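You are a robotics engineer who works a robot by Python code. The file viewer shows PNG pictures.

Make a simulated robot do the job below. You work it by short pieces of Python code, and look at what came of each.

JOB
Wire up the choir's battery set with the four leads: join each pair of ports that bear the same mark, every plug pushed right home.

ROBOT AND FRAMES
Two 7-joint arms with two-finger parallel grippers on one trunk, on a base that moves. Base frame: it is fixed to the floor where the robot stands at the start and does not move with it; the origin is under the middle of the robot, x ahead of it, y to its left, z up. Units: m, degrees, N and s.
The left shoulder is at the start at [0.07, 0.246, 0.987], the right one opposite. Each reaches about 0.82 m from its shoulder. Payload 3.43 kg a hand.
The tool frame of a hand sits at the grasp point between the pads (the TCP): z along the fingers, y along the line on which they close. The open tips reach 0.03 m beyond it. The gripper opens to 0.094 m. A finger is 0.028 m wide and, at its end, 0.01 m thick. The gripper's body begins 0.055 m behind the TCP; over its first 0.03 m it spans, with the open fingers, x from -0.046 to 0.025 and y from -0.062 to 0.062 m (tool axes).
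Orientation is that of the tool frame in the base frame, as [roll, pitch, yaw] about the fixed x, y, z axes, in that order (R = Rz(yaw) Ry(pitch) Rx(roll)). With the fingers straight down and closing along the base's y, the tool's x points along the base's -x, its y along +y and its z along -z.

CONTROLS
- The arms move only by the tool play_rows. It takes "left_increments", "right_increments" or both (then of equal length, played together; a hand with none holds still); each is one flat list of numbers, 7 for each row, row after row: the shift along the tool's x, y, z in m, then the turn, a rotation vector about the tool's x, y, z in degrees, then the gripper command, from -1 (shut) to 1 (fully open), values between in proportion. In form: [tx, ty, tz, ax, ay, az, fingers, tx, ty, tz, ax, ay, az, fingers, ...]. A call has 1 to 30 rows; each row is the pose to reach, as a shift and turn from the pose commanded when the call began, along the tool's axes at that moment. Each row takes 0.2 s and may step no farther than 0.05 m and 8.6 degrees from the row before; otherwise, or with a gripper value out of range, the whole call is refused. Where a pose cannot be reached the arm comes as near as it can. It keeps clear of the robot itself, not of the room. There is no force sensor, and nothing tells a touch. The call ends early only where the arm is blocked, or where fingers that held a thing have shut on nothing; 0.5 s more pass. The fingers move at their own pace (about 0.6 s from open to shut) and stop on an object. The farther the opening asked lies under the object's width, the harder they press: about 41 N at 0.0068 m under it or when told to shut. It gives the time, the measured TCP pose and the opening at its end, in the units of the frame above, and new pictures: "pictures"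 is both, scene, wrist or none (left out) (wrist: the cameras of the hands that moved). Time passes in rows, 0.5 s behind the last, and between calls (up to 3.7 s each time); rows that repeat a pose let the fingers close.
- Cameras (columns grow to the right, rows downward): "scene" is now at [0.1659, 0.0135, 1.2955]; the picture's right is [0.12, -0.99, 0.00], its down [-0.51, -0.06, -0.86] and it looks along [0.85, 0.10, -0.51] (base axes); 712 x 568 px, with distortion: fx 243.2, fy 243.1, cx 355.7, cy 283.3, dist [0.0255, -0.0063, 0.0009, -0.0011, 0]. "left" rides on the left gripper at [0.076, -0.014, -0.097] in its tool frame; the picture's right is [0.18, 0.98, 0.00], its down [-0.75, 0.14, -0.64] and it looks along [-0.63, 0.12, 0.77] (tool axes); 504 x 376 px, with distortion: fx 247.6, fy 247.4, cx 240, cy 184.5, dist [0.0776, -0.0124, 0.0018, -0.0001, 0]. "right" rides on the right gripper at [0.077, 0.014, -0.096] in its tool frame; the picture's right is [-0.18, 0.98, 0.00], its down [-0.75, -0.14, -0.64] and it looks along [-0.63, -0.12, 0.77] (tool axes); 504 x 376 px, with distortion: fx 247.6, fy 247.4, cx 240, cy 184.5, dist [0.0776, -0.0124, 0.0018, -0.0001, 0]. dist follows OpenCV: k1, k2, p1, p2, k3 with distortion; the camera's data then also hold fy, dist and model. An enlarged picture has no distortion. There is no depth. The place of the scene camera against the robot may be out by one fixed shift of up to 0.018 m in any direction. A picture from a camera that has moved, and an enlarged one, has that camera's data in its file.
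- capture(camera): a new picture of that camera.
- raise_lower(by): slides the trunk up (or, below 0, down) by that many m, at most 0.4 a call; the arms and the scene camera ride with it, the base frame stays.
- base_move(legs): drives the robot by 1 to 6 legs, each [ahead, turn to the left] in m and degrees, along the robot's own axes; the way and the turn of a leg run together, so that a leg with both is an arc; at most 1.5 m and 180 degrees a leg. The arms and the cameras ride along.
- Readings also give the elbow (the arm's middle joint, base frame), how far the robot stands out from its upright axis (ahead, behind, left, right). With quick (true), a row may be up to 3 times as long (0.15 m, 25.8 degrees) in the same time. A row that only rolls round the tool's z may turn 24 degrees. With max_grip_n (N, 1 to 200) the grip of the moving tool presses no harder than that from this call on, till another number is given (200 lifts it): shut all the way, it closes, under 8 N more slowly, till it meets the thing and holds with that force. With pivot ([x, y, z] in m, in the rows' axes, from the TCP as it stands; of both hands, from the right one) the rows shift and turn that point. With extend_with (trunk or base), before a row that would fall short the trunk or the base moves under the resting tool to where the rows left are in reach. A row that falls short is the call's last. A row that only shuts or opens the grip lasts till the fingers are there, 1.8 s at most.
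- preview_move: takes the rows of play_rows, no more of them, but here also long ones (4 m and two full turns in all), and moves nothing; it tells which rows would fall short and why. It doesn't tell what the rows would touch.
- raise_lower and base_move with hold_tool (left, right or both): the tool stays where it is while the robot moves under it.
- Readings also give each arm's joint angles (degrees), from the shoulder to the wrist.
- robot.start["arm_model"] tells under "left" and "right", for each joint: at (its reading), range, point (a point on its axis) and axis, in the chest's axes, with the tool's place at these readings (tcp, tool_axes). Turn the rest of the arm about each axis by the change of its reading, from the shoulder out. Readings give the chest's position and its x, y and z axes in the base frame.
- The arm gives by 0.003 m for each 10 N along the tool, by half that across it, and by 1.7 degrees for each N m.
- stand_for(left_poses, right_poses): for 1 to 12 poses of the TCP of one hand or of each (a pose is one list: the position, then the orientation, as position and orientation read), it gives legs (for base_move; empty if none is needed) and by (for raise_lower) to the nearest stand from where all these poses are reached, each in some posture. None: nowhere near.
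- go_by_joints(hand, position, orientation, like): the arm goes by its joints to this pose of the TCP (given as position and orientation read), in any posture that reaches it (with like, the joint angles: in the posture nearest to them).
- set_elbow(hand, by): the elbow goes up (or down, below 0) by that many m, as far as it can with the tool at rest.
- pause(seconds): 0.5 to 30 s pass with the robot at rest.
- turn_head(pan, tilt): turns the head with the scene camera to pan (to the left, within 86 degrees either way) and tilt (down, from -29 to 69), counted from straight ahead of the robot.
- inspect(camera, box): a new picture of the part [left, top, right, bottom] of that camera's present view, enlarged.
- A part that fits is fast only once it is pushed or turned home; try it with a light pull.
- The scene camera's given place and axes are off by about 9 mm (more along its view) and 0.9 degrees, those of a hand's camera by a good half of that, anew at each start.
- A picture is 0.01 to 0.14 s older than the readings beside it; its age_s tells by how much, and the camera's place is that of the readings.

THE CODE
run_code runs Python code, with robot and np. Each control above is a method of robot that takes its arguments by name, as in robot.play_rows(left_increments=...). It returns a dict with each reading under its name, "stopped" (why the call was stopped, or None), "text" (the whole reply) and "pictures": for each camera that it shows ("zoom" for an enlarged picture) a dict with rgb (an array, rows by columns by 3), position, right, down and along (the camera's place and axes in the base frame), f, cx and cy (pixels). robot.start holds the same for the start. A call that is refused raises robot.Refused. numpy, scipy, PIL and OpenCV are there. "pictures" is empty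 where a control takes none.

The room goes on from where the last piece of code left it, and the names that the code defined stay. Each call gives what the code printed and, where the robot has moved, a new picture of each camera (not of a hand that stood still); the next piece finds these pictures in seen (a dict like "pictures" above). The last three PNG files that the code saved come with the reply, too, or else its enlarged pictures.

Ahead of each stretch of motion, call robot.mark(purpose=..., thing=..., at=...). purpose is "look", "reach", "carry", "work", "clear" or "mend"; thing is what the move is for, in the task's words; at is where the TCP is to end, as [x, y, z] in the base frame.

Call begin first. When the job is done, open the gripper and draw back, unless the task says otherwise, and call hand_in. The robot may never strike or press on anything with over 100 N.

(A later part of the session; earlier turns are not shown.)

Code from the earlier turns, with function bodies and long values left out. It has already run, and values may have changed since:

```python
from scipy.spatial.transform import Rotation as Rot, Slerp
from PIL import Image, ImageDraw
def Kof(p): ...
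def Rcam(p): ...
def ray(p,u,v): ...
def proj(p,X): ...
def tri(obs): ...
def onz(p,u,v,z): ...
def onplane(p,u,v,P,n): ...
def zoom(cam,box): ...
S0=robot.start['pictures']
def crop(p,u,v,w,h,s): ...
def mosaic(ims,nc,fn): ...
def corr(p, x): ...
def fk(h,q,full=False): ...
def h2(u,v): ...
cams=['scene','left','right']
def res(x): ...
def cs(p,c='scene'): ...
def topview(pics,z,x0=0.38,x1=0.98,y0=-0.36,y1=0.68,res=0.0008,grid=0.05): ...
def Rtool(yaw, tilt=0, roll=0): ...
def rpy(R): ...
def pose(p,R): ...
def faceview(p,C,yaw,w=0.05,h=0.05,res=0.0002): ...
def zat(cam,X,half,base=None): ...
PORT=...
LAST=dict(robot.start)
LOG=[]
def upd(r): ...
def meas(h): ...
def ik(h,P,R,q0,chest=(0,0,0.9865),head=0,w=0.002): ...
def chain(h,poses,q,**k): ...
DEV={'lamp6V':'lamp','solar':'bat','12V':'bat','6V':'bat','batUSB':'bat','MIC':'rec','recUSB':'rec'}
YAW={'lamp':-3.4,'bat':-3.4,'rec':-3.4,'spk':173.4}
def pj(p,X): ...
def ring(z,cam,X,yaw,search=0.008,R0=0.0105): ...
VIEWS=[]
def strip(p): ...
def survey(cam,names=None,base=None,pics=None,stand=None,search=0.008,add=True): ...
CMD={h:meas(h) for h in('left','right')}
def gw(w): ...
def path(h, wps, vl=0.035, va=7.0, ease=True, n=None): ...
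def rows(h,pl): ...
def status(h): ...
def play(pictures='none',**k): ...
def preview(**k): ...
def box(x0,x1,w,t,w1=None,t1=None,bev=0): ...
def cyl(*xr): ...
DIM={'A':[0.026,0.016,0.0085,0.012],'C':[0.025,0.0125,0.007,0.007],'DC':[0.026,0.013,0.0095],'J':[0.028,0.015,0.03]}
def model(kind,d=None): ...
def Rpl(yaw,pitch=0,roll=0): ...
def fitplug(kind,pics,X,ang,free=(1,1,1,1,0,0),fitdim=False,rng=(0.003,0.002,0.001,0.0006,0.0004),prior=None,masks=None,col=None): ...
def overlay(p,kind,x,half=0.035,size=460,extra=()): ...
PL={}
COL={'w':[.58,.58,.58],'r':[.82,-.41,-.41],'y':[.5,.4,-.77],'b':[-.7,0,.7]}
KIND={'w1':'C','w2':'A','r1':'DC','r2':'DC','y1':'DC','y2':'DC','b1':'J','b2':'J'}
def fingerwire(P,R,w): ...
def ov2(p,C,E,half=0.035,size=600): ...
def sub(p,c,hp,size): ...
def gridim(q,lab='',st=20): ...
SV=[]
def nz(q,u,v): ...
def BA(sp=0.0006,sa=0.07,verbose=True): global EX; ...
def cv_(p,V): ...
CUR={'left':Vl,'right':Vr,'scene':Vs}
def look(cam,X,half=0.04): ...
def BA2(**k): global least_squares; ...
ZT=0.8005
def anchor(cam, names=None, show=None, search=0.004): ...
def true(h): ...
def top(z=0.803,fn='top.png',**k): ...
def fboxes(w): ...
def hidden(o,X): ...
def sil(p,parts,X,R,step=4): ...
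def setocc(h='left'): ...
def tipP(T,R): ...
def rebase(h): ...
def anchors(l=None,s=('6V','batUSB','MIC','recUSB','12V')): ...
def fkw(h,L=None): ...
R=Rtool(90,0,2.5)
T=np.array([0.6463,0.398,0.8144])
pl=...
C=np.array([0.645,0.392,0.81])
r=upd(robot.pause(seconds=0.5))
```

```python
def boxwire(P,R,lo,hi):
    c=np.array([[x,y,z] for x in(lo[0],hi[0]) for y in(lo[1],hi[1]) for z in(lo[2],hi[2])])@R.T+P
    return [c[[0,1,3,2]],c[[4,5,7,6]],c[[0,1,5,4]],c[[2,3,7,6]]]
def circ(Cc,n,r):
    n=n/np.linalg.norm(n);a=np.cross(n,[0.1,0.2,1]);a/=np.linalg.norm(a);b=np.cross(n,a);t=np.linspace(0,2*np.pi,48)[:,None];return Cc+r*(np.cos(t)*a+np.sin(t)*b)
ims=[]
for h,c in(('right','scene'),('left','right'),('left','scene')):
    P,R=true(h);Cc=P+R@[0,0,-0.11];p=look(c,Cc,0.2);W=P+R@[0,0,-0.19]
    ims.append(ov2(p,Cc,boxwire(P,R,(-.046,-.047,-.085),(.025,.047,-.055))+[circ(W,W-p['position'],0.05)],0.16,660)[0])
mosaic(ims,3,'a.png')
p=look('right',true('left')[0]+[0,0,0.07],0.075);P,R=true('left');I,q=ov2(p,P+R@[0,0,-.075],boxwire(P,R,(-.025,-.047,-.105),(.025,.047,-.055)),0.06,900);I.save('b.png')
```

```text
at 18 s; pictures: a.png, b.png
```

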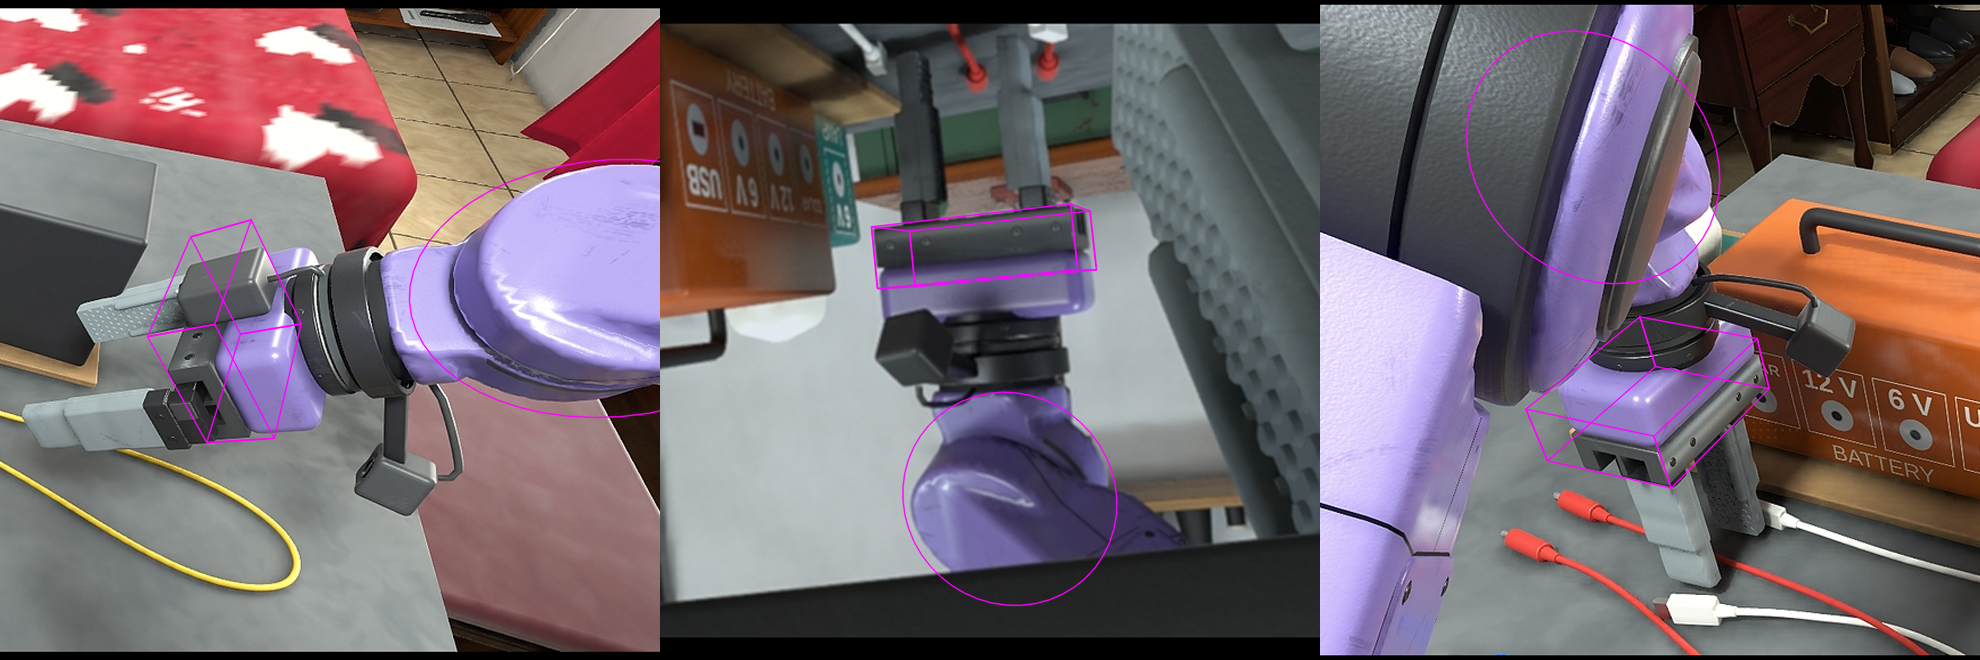

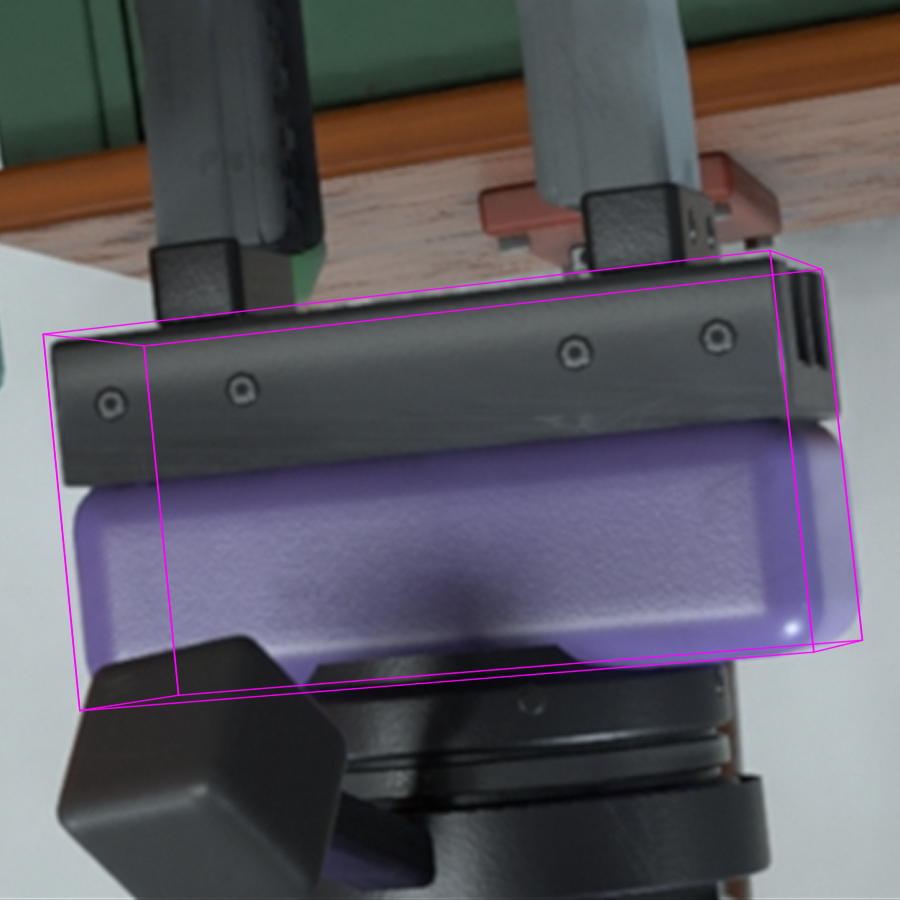

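```python
rebase('left');ims=[]
for nm in('w1',):
    X=PL[nm][:3];pics=[look(c,X,0.05) for c in cams];x=fitplug(KIND[nm],pics,X,PL[nm][3:6],free=(1,1,1,1,0,1),rng=(.002,.001,.0006,.0004),col=COL['w']);PL[nm]=x
    E=[np.array([[0.7105+0.059*(y-0.39),y,ZT+z] for y,z in((0.33,0),(0.45,0),(0.45,.01),(0.33,.01))])]
    ims+=[overlay(p,KIND[nm],x,extra=E) for p in pics]
mosaic(ims,3,'a.png')
def grasp_pose(x,tilt,back,h,roll=0,side=0):
    a=np.radians(x[3]);d=np.array([np.cos(a),np.sin(a),0]);l=np.array([-d[1],d[0],0]);R=Rtool(x[3],tilt,roll)
    T=np.array([x[0],x[1],ZT+h])-d*back+l*side;return tipP(T,R),R
Pg,Rg=grasp_pose(PL['w1'],32,0.0145,0.008,-4,0.002)
def ndir(k): a=np.radians(YAW[DEV[k]]);return np.array([np.cos(a),np.sin(a),0])
Ri=Rtool(-3.4,32,-87);Pi=tipP(PORT['recUSB']-ndir('recUSB')*0.035+[0,0,0.01],Ri)
print(Pg,Pi)
pl=path('left',[(CMD['left'][0]+[0,0,.02],CMD['left'][1]),(Pg+[0,0,0.025],Rg),(Pg,Rg),(Pg+[-0.03,-0.02,0.07],Rg),(Pi+[-0.02,0,0.05],Ri),(Pi,Ri)],vl=0.05,va=8.5,ease=False)
preview(left=pl)
chain('left',[('g',Pg,Rg),('i',Pi,Ri),('i2',Pi+[0,0.144,0],Ri)],LAST['left_joint angles'],chest=(0.12,0,0.986))
```

```text
C X [0.691  0.4063 0.8062] ang [82.   0.  92.9] dim [26.  12.4  7.5  6.6] sd [0.03 0.07 0.08 0.12 0.   0.21] n [35, 89, 31] rms 0.5
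[0.6831 0.3767 0.8339] [0.6828 0.1422 0.8615]
21 every row is in reach
g [136. -23. -26.  94.  17. -44.  89.] err 0.0 elbow [0.399  0.145  1.1614]
i [ 77.  67.  86. 106.  24. -26. -25.] err 0.0 elbow [0.3284 0.5    0.9523]
i2 [ 80.  78.  83.  95.  23. -52.  -9.] err 0.0 elbow [0.2781 0.5229 0.9666]
at 18 s; pictures: scene, a.png
```

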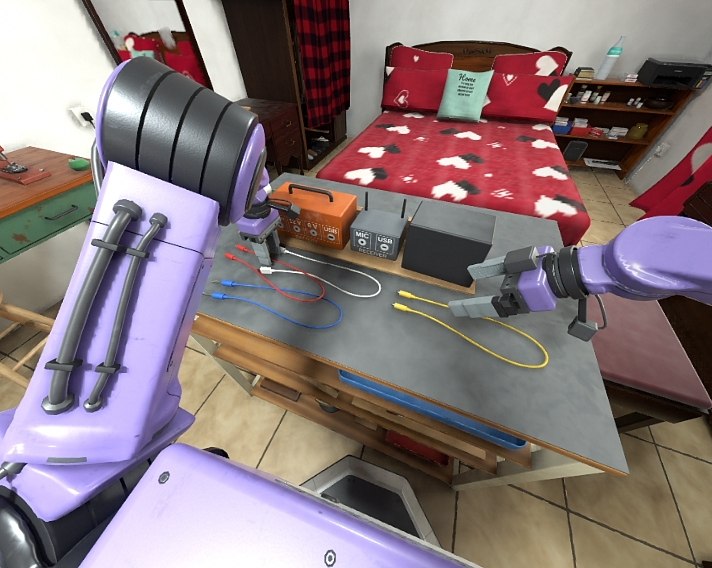

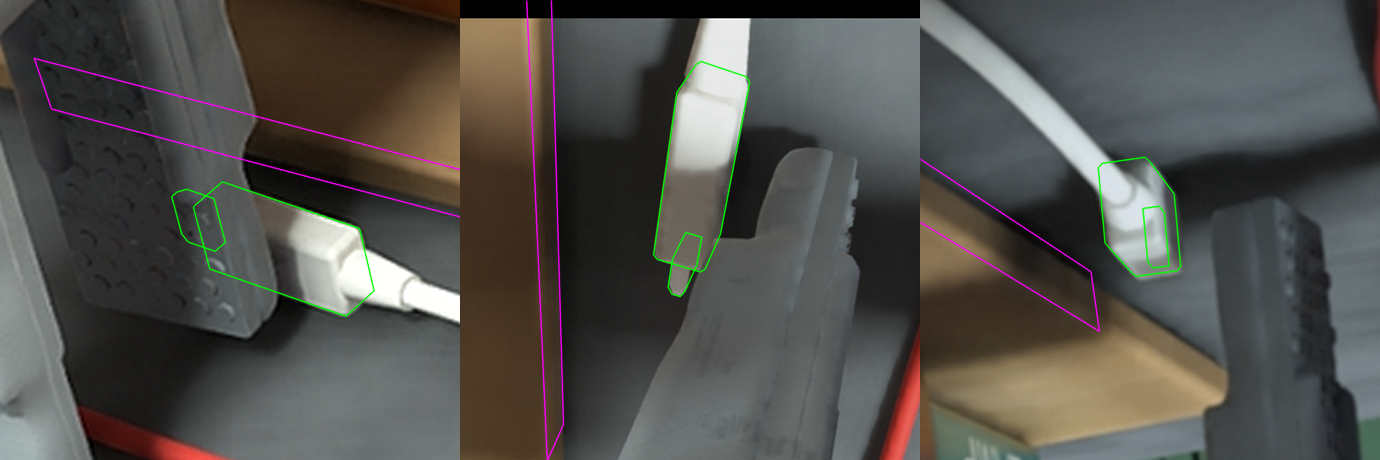

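```python
def settle(pl,k=2):
    # slow final approach: split the last step into shrinking steps
    if len(pl)<2: return pl+[pl[-1]]*(k-1)
    (Pa,Ra,ga),(Pb,Rb,gb)=pl[-2],pl[-1];sl=Slerp([0,1],Rot.from_matrix([Ra,Rb]))
    return pl[:-1]+[(Pa+(Pb-Pa)*t,sl(t).as_matrix(),gb) for t in ((0.7,0.95,1) if k==2 else (0.85,1))]
robot.mark(purpose='reach',thing='small plug of the white USB lead',at=Pg.tolist())
P0,R0=CMD['left']
pl=settle(path('left',[(P0+[0.002,-0.003,.016],Rtool(88,8,0),gw(0.03)),(Pg+[0,0,0.024],Rg,gw(0.018)),(Pg,Rg)],vl=0.016))
r=play(left=pl)
```

```text
left at [0.6822 0.3748 0.8338] off mm [-0.9 -1.9 -0.1] deg [ 0.09  0.   -0.22] w 0.0177 q [139.8, -12.8, -16.0, 94.4, -5.3, -45.8, 105.1] elb [0.3949, 0.1878, 1.1835] chest [0.1189, -0.001, 0.9865] t 20.4
["left joints allow a turn about the tool's z of: [330.0, -20.0]"]
at 20 s; pictures: scene, left
```

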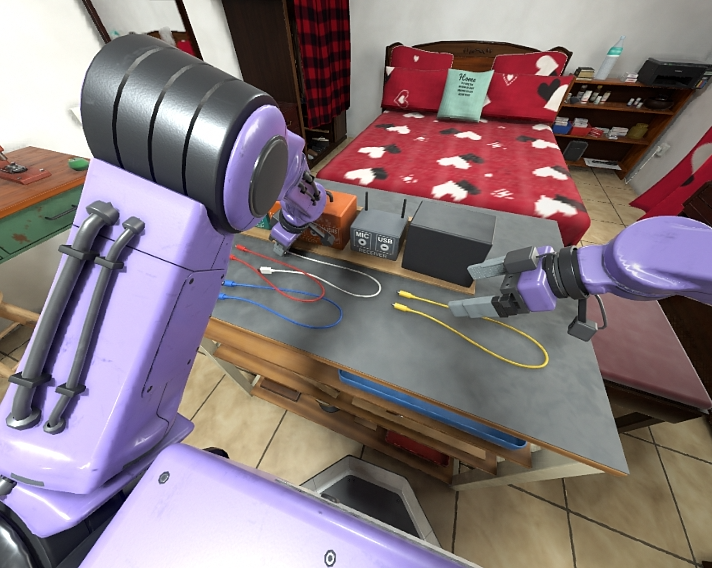

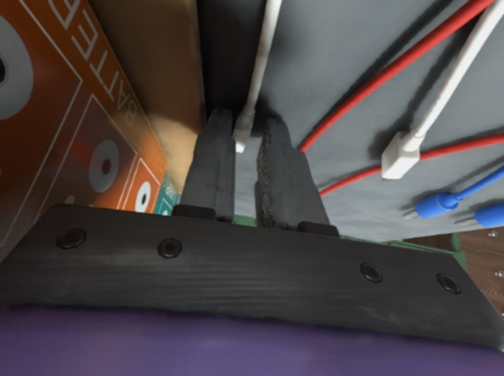

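```python
# the camera's fixed place on each hand, so that a capture gives a settled hand pose
TC={}
for h in('left','right'):
    P,R=np.array(robot.start[h+'_position']),Rot.from_euler('xyz',robot.start[h+'_orientation'],degrees=True).as_matrix();L=[(P,R,S0[h])]
    for cam,hh,T,qs in SV[:2]:
        if hh==h: L.append((T[0],T[1],qs[0]))
    TC[h]=(np.mean([R.T@(p['position']-P) for P,R,p in L],0),Rot.from_matrix([R.T@Rcam(p) for P,R,p in L]).mean().as_matrix())
    print([R.T@(p['position']-P) for P,R,p in L])
def true(h):
    V=CUR[h];N=V['N'];R=Rot.from_rotvec(N[3:]).as_matrix()@Rot.from_matrix(Rcam(V['pose'])).as_matrix()@TC[h][1].T
    return V['pose']['position']+N[:3]-R@TC[h][0],R
def inhand(nm,h='left'):
    P,R=true(h);x=PL[nm];X=R.T@(x[:3]-P);Rp_=R.T@Rpl(*x[3:6]);T=P+R@[0,0,.03];d=Rpl(*x[3:6])[:,0]
    print('in hand',np.round(X*1000,1),'axis',Rp_[:,0],'tip centre behind shoulder %.1f'%((x[:3]-T)@d*1000),'tip h %.1f'%((T[2]-ZT)*1000));return X,Rp_
def fit(nm,cc=cams,free=(1,1,1,1,1,1),rng=(.002,.001,.0006,.0004),h='left',prior=None,extra=None,half=0.035):
    kind=KIND[nm];free=list(free)
    if kind not in('A','C'): free[5]=0
    X=PL[nm][:3];pics=[look(c,X-0.005*Rpl(*PL[nm][3:6])[:,0],0.05) for c in cc];x=fitplug(kind,pics,X,PL[nm][3:6],free=free,rng=rng,col=COL[nm[0]],prior=prior);PL[nm]=x
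    return [overlay(p,kind,x,half=half,size=620,extra=fingerwire(*true(h),LAST[h+'_width']) if extra is None else extra) for p in pics]
anchors()
mosaic(fit('w1',free=(1,1,1,1,0,1)),3,'a.png');inhand('w1')
```

```text
[array([ 0.0763, -0.0144, -0.0955]), array([ 0.0767, -0.0143, -0.0958])]
[array([ 0.0755,  0.0148, -0.0954]), array([ 0.0767,  0.0149, -0.0969])]
anchor left {'solar': 56} [-0.2  0.2  0.5] [ 0.01 -0.    0.01] cost 0.4
anchor right {'6V': 71, 'batUSB': 72, 'recUSB': 72, 'MIC': 72} [ 0.1 -0.3  0. ] [ 0.02 -0.    0.  ] cost 0.2
anchor scene {'6V': 41, 'MIC': 72, 'recUSB': 72} [0.2 0.1 0. ] [ 0.   -0.02 -0.  ] cost 0.3
true [0.6815 0.3735 0.8352] tip [0.6855 0.3891 0.8099] off [-1.5 -3.2  1.3]
C X [0.6899 0.4036 0.8073] ang [81.7  0.  87.6] dim [26.  12.4  7.5  6.6] sd [0.06 0.22 0.09 0.18 0.   0.32] n [1, 45, 35] rms 0.48
in hand [-11.2  -2.1  40.3] axis [-0.846  -0.0043  0.5332] tip centre behind shoulder 15.0 tip h 9.4
at 20 s; pictures: a.png
```

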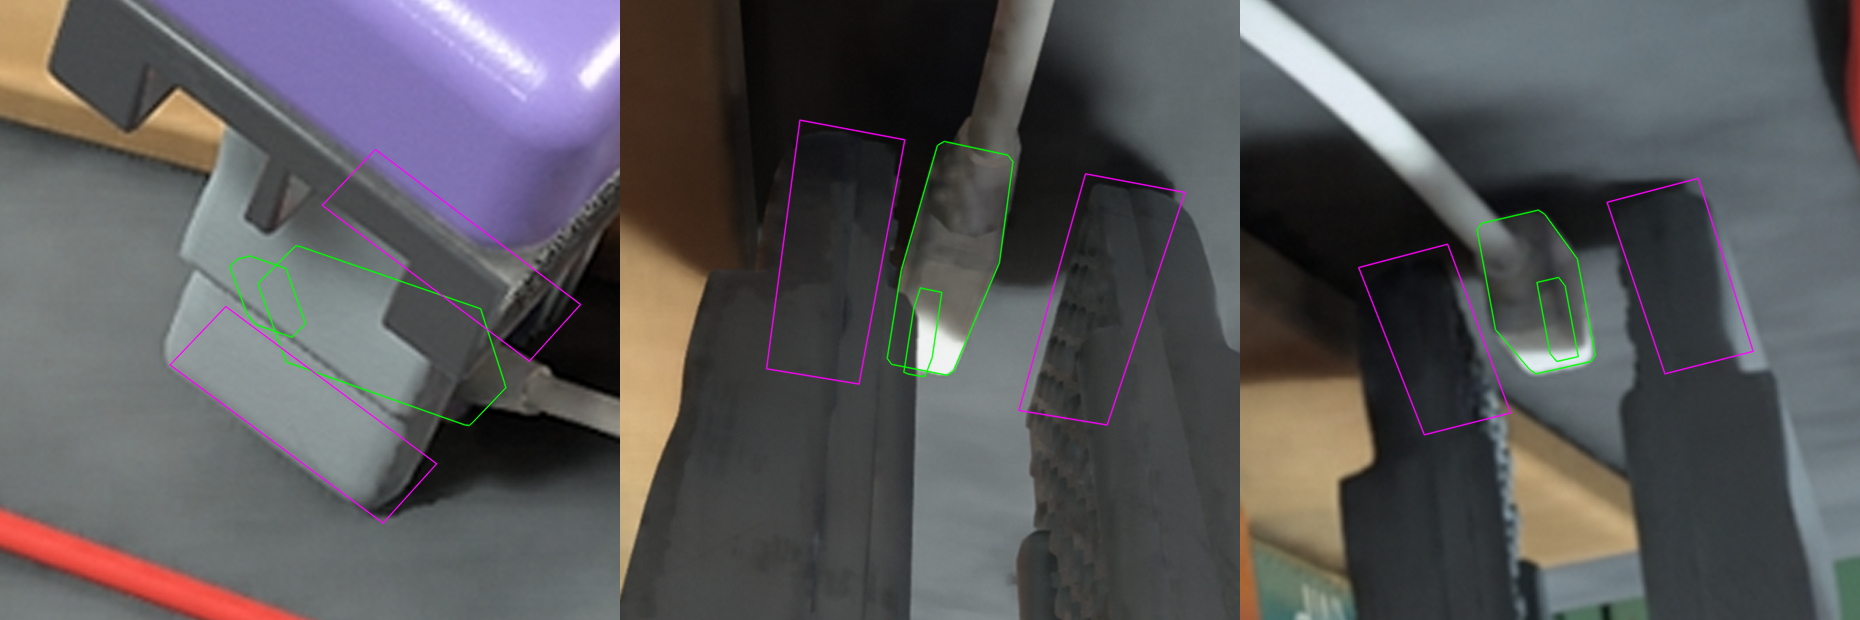

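```python
TC['left']=(np.array([.0765,-.0143,-.0965]),TC['left'][1]);TC['right']=(np.array([.0765,.0143,-.0965]),TC['right'][1])
for V in VIEWS:
    for i,(h,T,ob,W) in enumerate(V.get('tool',[])):
        R=Rot.from_matrix(Rcam(W['pose'])).as_matrix()@TC[h][1].T;V['tool'][i]=(h,(W['pose']['position']-R@TC[h][0],R),ob,W)
BA2(sp=0.0007)
P0,R0=CMD['left'];P1=P0+[0.001,0.0025,-0.001]
robot.mark(purpose='reach',thing='small plug of the white USB lead',at=P1.tolist())
r=play(left=[(P1,R0,gw(0.018)),(P1,R0,-1),(P1,R0,-1)])
if LAST['left_width']>0.003:
    Ri=Rtool(-3.4,32,-87);Pi=tipP(PORT['recUSB']-ndir('recUSB')*0.045+[0,0,0.02],Ri)
    robot.mark(purpose='carry',thing='small plug of the white USB lead',at=Pi.tolist())
    sl=Slerp([0,1],Rot.from_matrix([R0,Ri]))
    pl=settle(path('left',[(P1+[-0.012,-0.008,0.04],R0),([0.635,0.28,0.90],sl(0.35).as_matrix()),([0.645,0.17,0.90],sl(0.85).as_matrix()),(Pi,Ri)],vl=0.03))
    r=play(left=pl)
```

```text
scene [-10.6  15.    5.3] [-0.08  0.04  0.23] sd [0.8 0.9 0.8] [0.08 0.08 0.06]
left [-3.2  5.1  7.1] [-0.35  0.23 -0.43] sd [0.2 0.5 0.4] [0.09 0.08 0.06]
right [ 0.1 -5.2 -1.3] [-0.04  0.13 -0.  ] sd [0.2 0.5 0.5] [0.06 0.06 0.06]
lamp6V [0.7518 0.5019 0.8502] [0.7 0.7 0.7]
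solar [0.7399 0.4134 0.8499] [0.6 0.6 0.6]
12V [0.7369 0.3616 0.8499] [0.5 0.6 0.6]
6V [0.7338 0.3097 0.8499] [0.5 0.5 0.6]
batUSB [0.7307 0.2579 0.8499] [0.5 0.5 0.6]
recUSB [0.732  0.1138 0.85  ] [0.5 0.6 0.5]
MIC [0.7356 0.1736 0.85  ] [0.5 0.6 0.6]
cost 32.9 n 207 stands [[-0.0006 -0.0021  0.0011]] EX [ 23.81  39.3   21.56 -64.51  10.59  -0.26   1.48   2.15] rms noise 0.43 0.033
left at [0.6844 0.3781 0.8348] off mm [ 0.3 -1.1  1.9] deg [ 0.09  0.   -0.22] w 0.0068 q [139.6, -12.4, -16.3, 94.0, -5.4, -45.7, 104.8] elb [0.3967, 0.1893, 1.1861] chest [0.1188, -0.0011, 0.9865] t 21.3
["left joints allow a turn about the tool's z of: [330.0, -30.0]"]
left at [0.6731 0.1428 0.8731] off mm [0.3 0.  1.8] deg [-0.12 -0.08  0.03] w 0.0068 q [59.6, 67.8, 107.6, 109.2, 2.1, -24.2, -7.1] elb [0.3096, 0.5033, 0.923] chest [0.1182, -0.0004, 0.9876] t 27.2
["left joints allow a turn about the tool's z of: [200.0, -220.0]"]
at 27 s; pictures: scene, left
```

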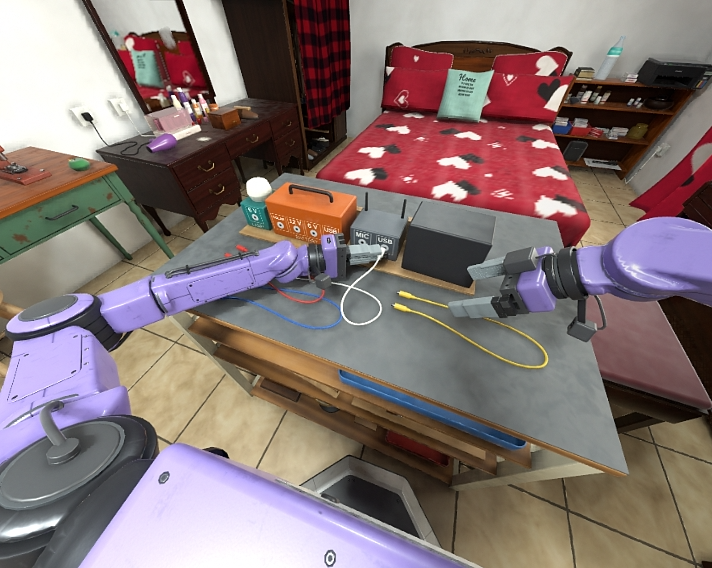

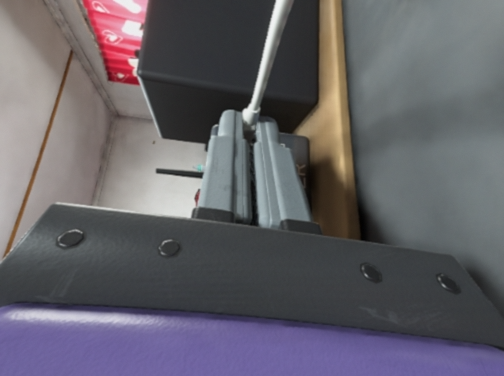

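```python
def fromhand(nm,X,Rp_,h='left'):
    P,R=true(h);e=Rot.from_matrix(R@Rp_).as_euler('xyz',degrees=True);PL[nm]=np.r_[P+R@X,e[2],e[1],e[0],DIM[KIND[nm]]]
Xh,Rh=np.array([-0.011,0,0.040]),Rtool(0,32,0).T@Rpl(0,0,90)
anchors(s=('lamp6V','solar','12V','6V','batUSB','MIC','recUSB'));fromhand('w1',Xh,Rh);print(PL['w1'])
def portwire(k):
    return [circ(np.array(PORT[k]),ndir(k),0.0105),circ(np.array(PORT[k]),ndir(k),0.0003)]
mosaic(fit('w1',extra=fingerwire(*true('left'),LAST['left_width'])+portwire('recUSB')),3,'a.png');inhand('w1')
Image.fromarray(look('right',np.array([0.63,0.2,0.85]),0.13)['rgb'][::-1,::-1]).resize((1008,752),Image.BICUBIC).save('b.png')
top()
```

```text
anchor left {} [0. 0. 0.] [0. 0. 0.] cost 0.0
anchor right {'recUSB': 72, 'MIC': 46} [ 0.2 -0.1 -0. ] [-0.   -0.   -0.01] cost 0.1
anchor scene {'lamp6V': 72, 'solar': 72, '12V': 72, '6V': 72, 'MIC': 47, 'recUSB': 52} [ 0.3 -0.   0.1] [-0.01 -0.03 -0.  ] cost 0.5
true [0.6728 0.1402 0.8733] tip [0.6872 0.1139 0.872 ] off [ 0.1 -2.6  2. ]
[ 0.7016  0.1104  0.8719 -3.4729  0.0673  2.8687  0.026   0.0124  0.0075  0.0066]
C X [0.7015 0.112  0.8712] ang [-2.4  0.5  5.5] dim [26.  12.4  7.5  6.6] sd [0.14 0.12 0.08 0.44 0.34 0.7 ] n [49, 0, 28] rms 0.69
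in hand [-11.7   0.8  38.5] axis [-0.8574  0.008   0.5146] tip centre behind shoulder 14.4 tip h 71.5
at 27 s; pictures: a.png, b.png, top.png
```

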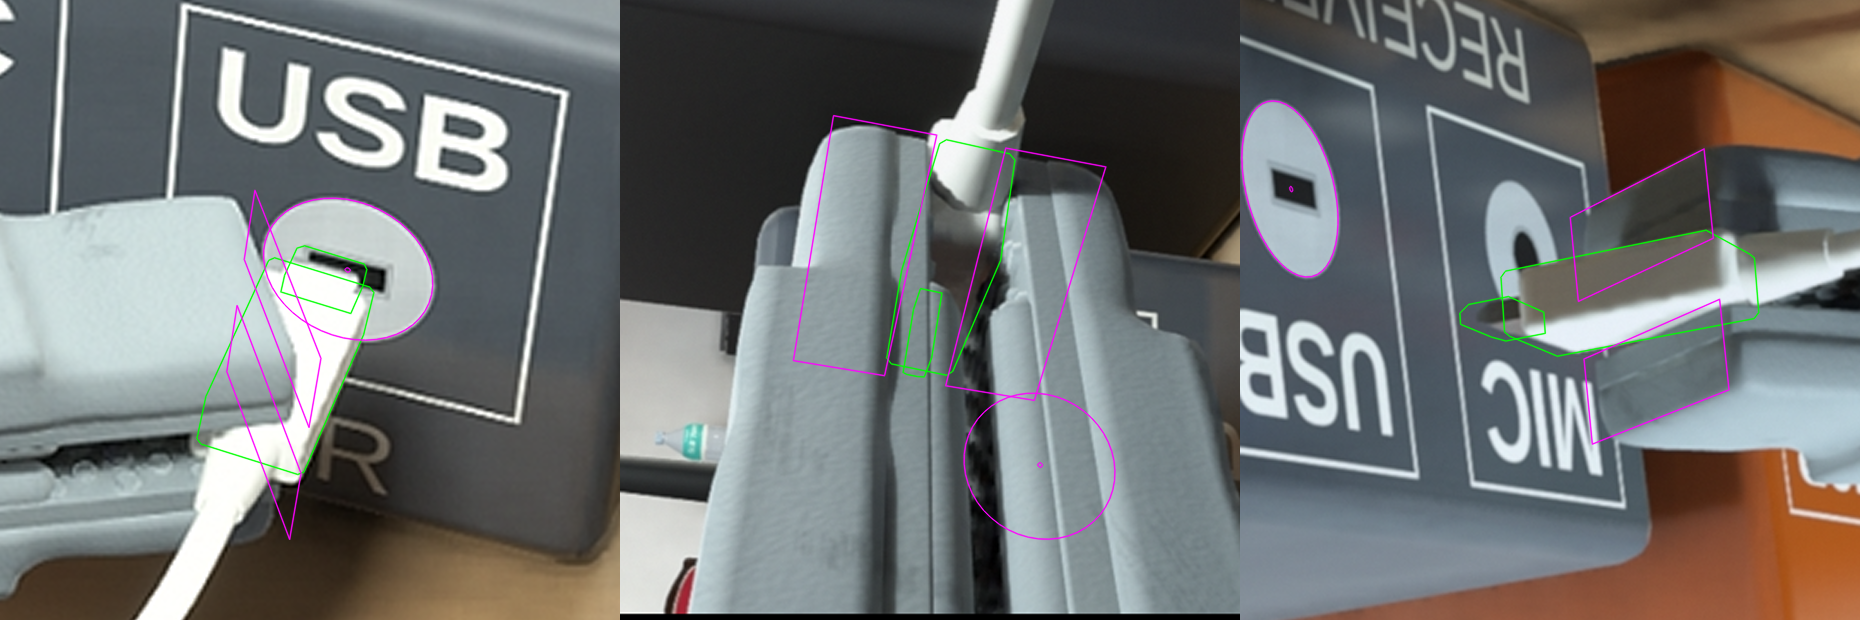

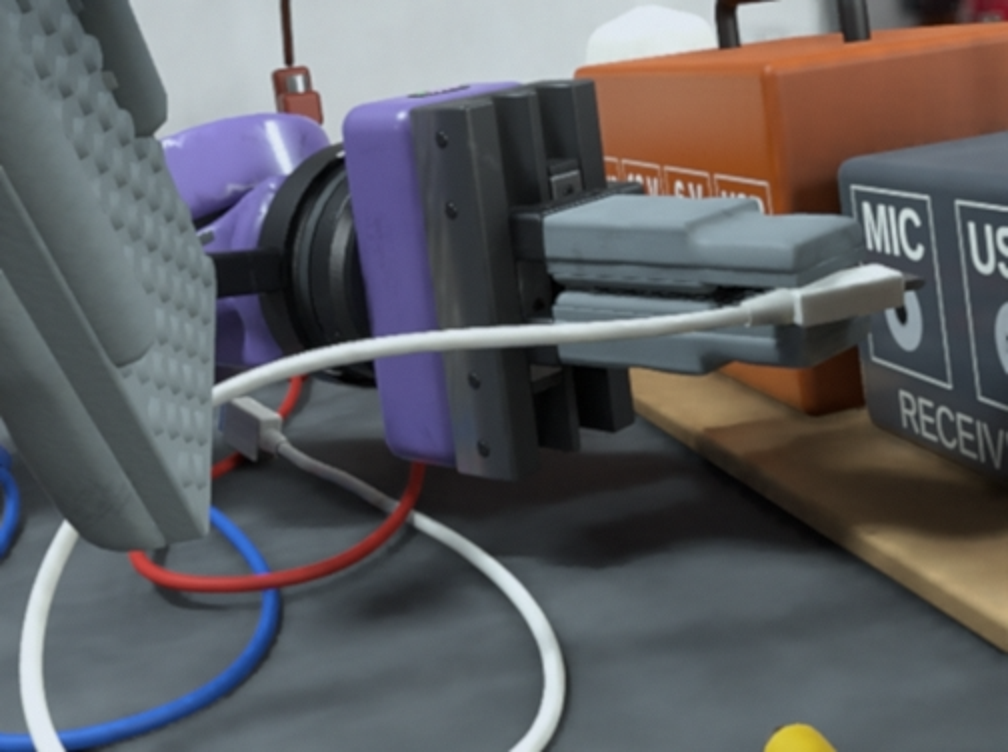

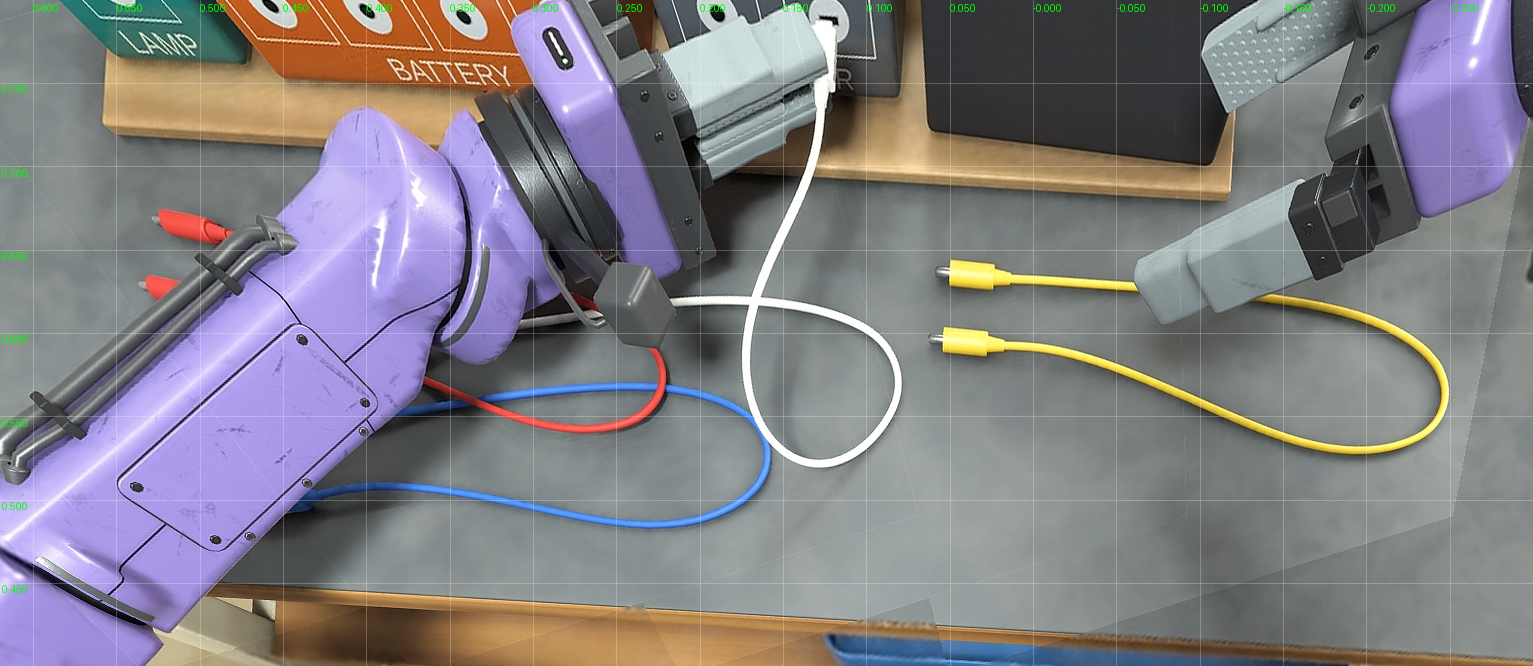

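```python
PL['w1'][:3]+=[-0.002,0,-0.0003]
mosaic(fit('w1',rng=(.001,.0007,.0005,.0004),extra=portwire('recUSB'),half=0.025),3,'a.png');inhand('w1')
ims=[]
for c in cams:
    Cc=PL['w1'][:3]-[0.012,0,0];ims.append(ov2(look(c,Cc,0.03),Cc,[],0.025,620)[0])
mosaic(ims,3,'b.png')
```

```text
C X [0.6994 0.1124 0.8712] ang [-1.6  0.4  4.5] dim [26.  12.4  7.5  6.6] sd [0.08 0.08 0.05 0.33 0.23 0.61] n [49, 0, 50] rms 0.63
in hand [-10.1   0.8  37.2] axis [-0.8646  0.0073  0.5025] tip centre behind shoulder 12.3 tip h 71.5
at 27 s; pictures: a.png, b.png
```

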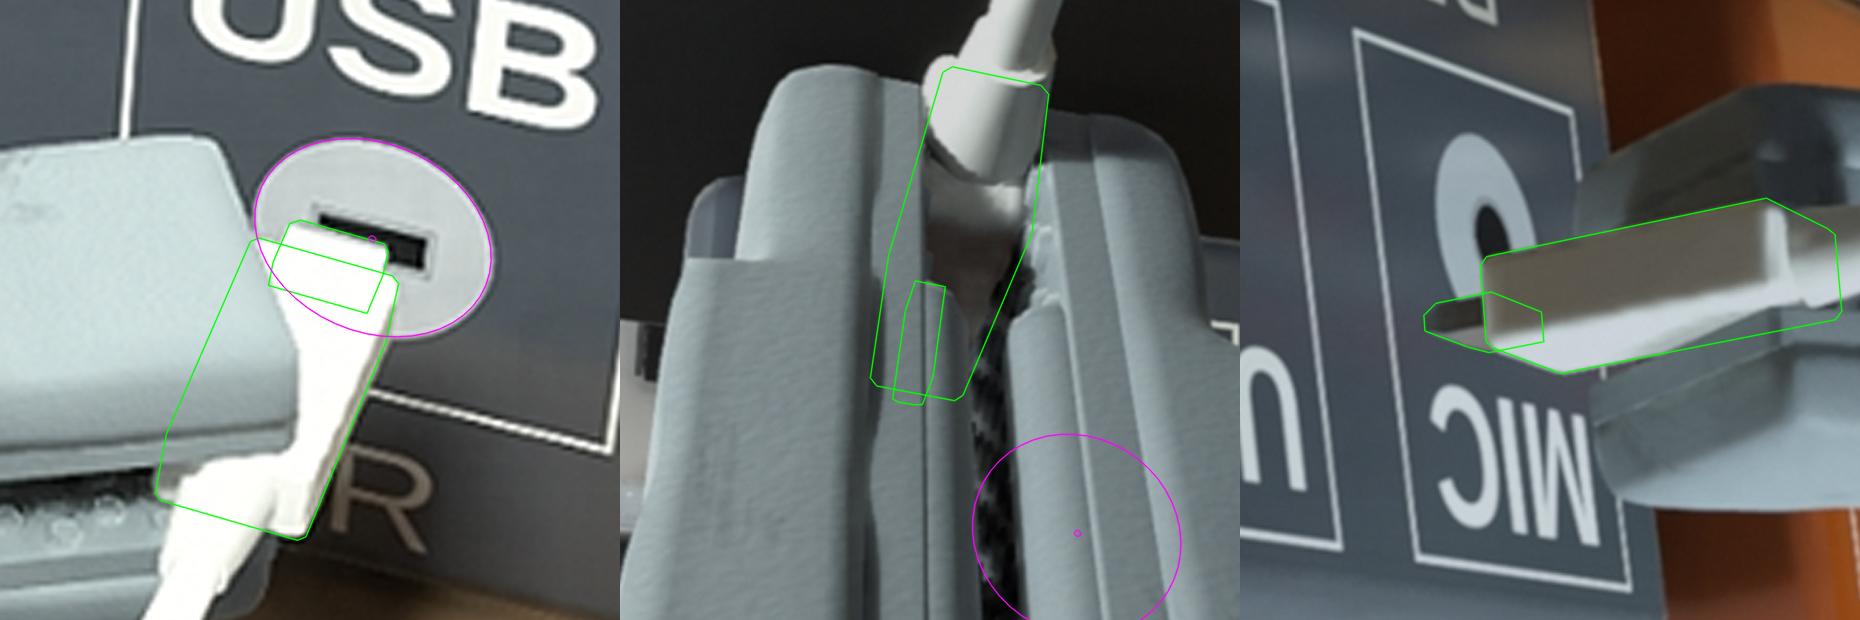

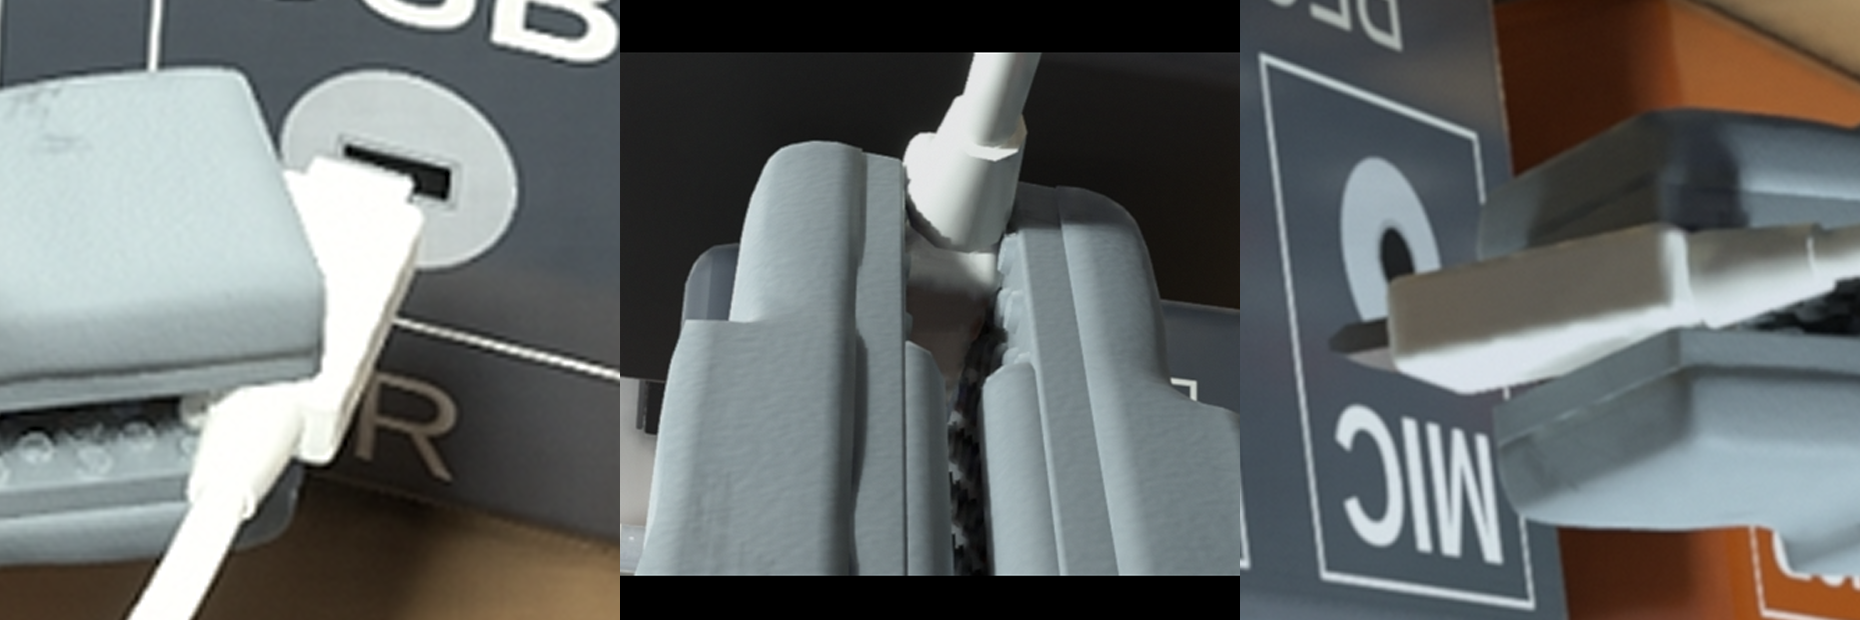

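```python
def aim(nm,port,gap,h='left',roll=None,pitch=0,rot=True):
    x=PL[nm];n=ndir(port);L=DIM[KIND[nm]][-1];Xd=np.array(PORT[port])-n*(L+gap)
    Rn=Rpl(*x[3:6]);Rd=Rpl(YAW[DEV[port]],pitch,x[5] if roll is None else roll) if rot else Rn;D=Rd@Rn.T
    Xd=Xd+n*L-Rd[:,0]*L
    P,R=true(h);Pn=Xd+D@(P-x[:3]);return CMD[h][0]+(Pn-P),D@CMD[h][1]
def err(nm,port):
    x=PL[nm];n=ndir(port);l=np.array([-n[1],n[0],0]);L=DIM[KIND[nm]][-1];t=x[:3]+Rpl(*x[3:6])[:,0]*L-PORT[port];s=x[:3]-PORT[port]
    print('%s vs %s: tip along %.1f left %.2f up %.2f | shoulder along %.2f left %.2f up %.2f | yaw %.1f pitch %.1f roll %.1f'%(nm,port,t@n*1e3,t@l*1e3,t[2]*1e3,s@n*1e3,s@l*1e3,s[2]*1e3,(x[3]-YAW[DEV[port]]+180)%360-180,x[4],x[5]))
Xh,Rh=inhand('w1');rebase('left')
P1,R1=aim('w1','recUSB',0.003,pitch=0.4)
robot.mark(purpose='carry',thing='small plug of the white USB lead',at=P1.tolist())
r=play(left=settle(path('left',[(P1-ndir('recUSB')*0.004+[0,0,0.001],R1),(P1,R1)],vl=0.01)))
```

```text
in hand [-10.1   0.8  37.2] axis [-0.8646  0.0073  0.5025] tip centre behind shoulder 12.3 tip h 71.5
left at [0.6973 0.1456 0.8508] off mm [ 0.6  2.6 -1.4] deg [-0.21  0.09 -0.09] w 0.0068 q [59.5, 62.8, 106.7, 100.3, 3.3, -31.1, -6.8] elb [0.3347, 0.4903, 0.9157] chest [0.1181, -0.0004, 0.9876] t 28.7
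["left joints allow a turn about the tool's z of: [200.0, -210.0]"]
at 29 s; pictures: scene, left
```

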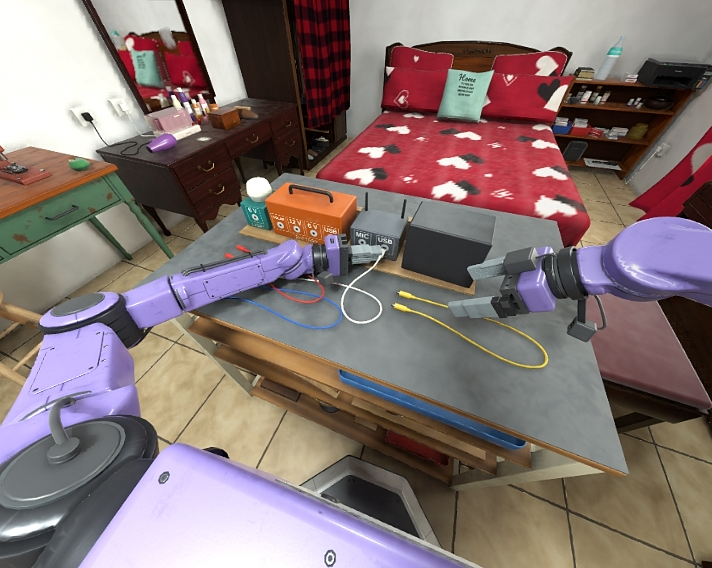

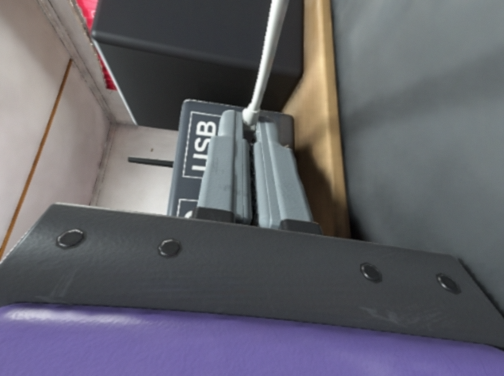

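```python
ALLF=('lamp6V','solar','12V','6V','batUSB','MIC','recUSB')
def check(nm,port,h='left',cc=cams,rng=(.0015,.001,.0006,.0004),**k):
    anchors(s=ALLF);fromhand(nm,Xh,Rh,h);err(nm,port)
    mosaic(fit(nm,cc=cc,rng=rng,extra=portwire(port),half=0.025 if KIND[nm]!='J' else 0.04,prior=[.003]*3+[1,1,1],**k),3,'a.png');err(nm,port);inhand(nm,h)
check('w1','recUSB')
Image.fromarray(look('right',np.array([0.66,0.2,0.84]),0.1)['rgb'][::-1,::-1]).resize((1008,752),Image.BICUBIC).save('b.png')
```

```text
anchor left {} [0. 0. 0.] [0. 0. 0.] cost 0.0
anchor right {'recUSB': 53} [ 0.2 -0.1  0. ] [-0.   -0.   -0.01] cost 0.1
anchor scene {'lamp6V': 72, 'solar': 72, '12V': 72, '6V': 72, 'MIC': 52, 'recUSB': 48} [ 0.3 -0.   0. ] [-0.02 -0.02  0.  ] cost 0.5
true [0.6972 0.1441 0.8504] tip [0.7107 0.1174 0.8491] off [ 0.5  1.1 -1.8]
w1 vs recUSB: tip along -2.6 left 1.16 up -1.75 | shoulder along -9.18 left 1.16 up -1.71 | yaw 0.0 pitch 0.4 roll 4.4
C X [0.7226 0.1145 0.8498] ang [-4.2  0.1  3.5] dim [26.  12.4  7.5  6.6] sd [0.07 0.08 0.05 0.3  0.16 0.39] n [65, 13, 67] rms 0.53
w1 vs recUSB: tip along -2.9 left 0.03 up -0.23 | shoulder along -9.46 left 0.12 up -0.22 | yaw -0.8 pitch 0.1 roll 3.5
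in hand [-9.3 -0.7 37.9] axis [-0.8574  0.0013  0.5146] tip centre behind shoulder 12.1 tip h 48.6
at 29 s; pictures: a.png, b.png
```

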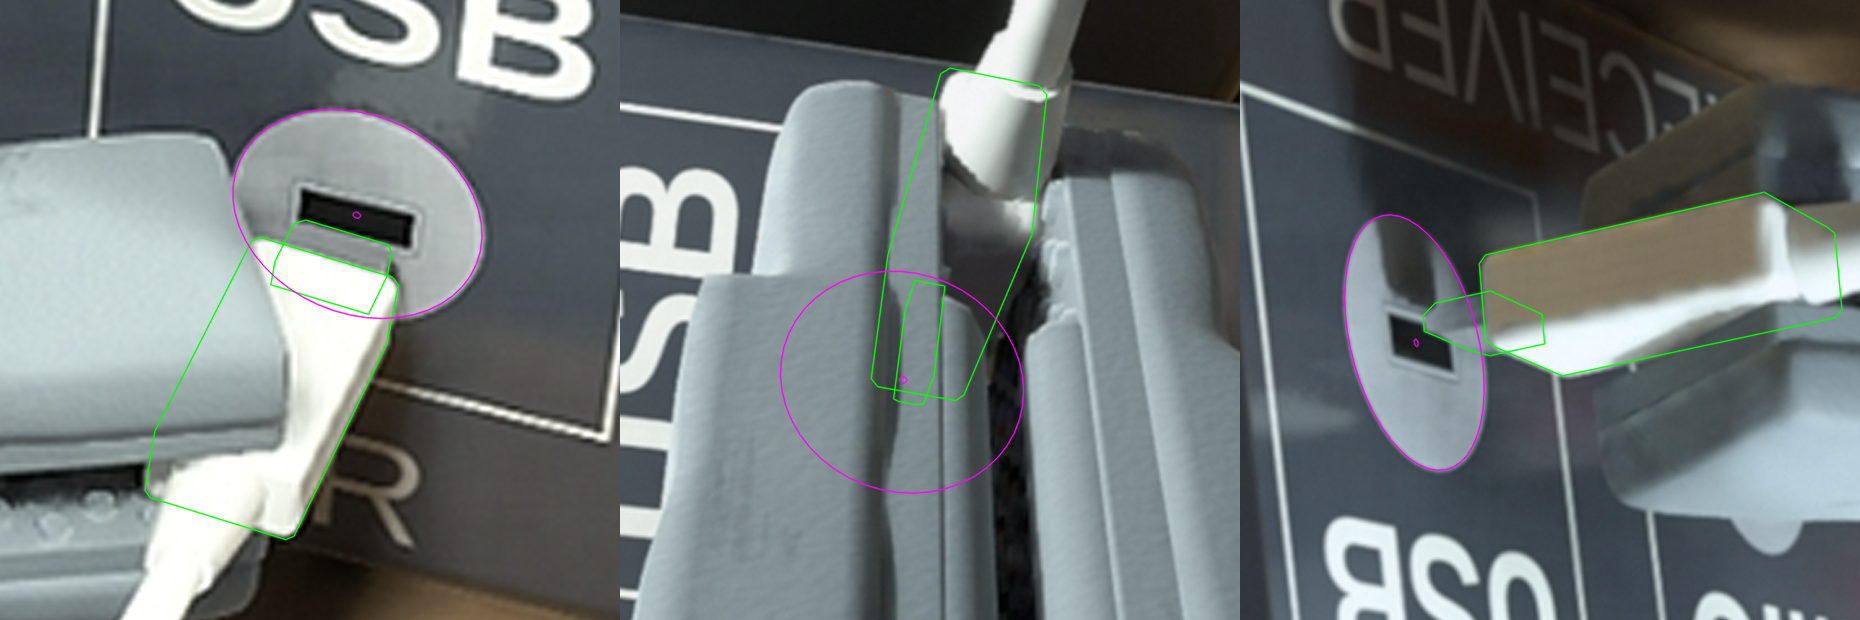

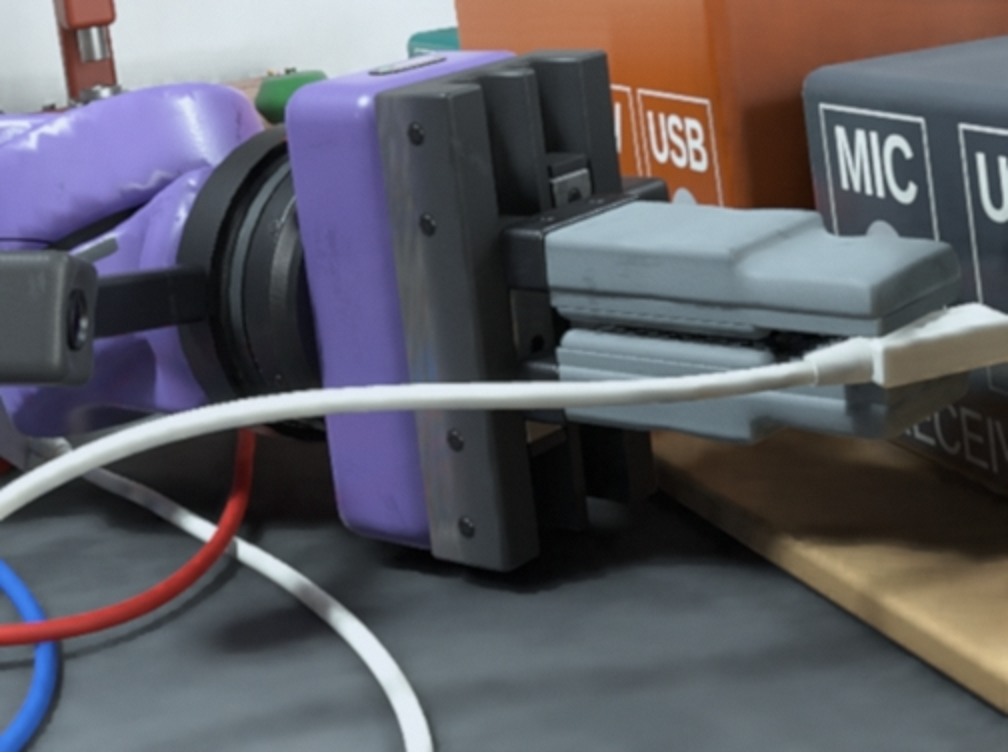

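```python
P,R=CMD['left'];P=P+[0.0003,0.001,-0.0008]
def boardwire(y0,y1,t=0.008): return [np.array([[0.7105+0.059*(y-0.39),y,ZT+z] for y,z in((y0,0),(y1,0),(y1,t),(y0,t))])]
Cc=P+R@[-.024,.046,-.055];print(Cc,0.7105+0.059*(Cc[1]-0.39))
ims=[ov2(look('right',Cc,0.04),Cc,E,0.04,700)[0].rotate(180) for E in ([],boxwire(P,R,(-.024,-.046,-.075),(.024,.046,-.055))+boardwire(0.1,0.3))]
Cc=np.array([0.68,-0.11,ZT+.004]);ims.append(ov2(look('scene',Cc,0.04),Cc,boardwire(-0.11,0.),0.03,700)[0])
Cc=np.array([0.72,0.55,ZT+.004]);ims.append(ov2(look('scene',Cc,0.04),Cc,boardwire(0.45,0.55),0.03,700)[0])
ims=[Image.fromarray((255*(np.array(i)/255.)**0.6).astype(np.uint8)) for i in ims]
mosaic(ims,2,'a.png')
```

```text
[0.6938 0.2062 0.8085] 0.6996580162247451
at 29 s; pictures: a.png
```

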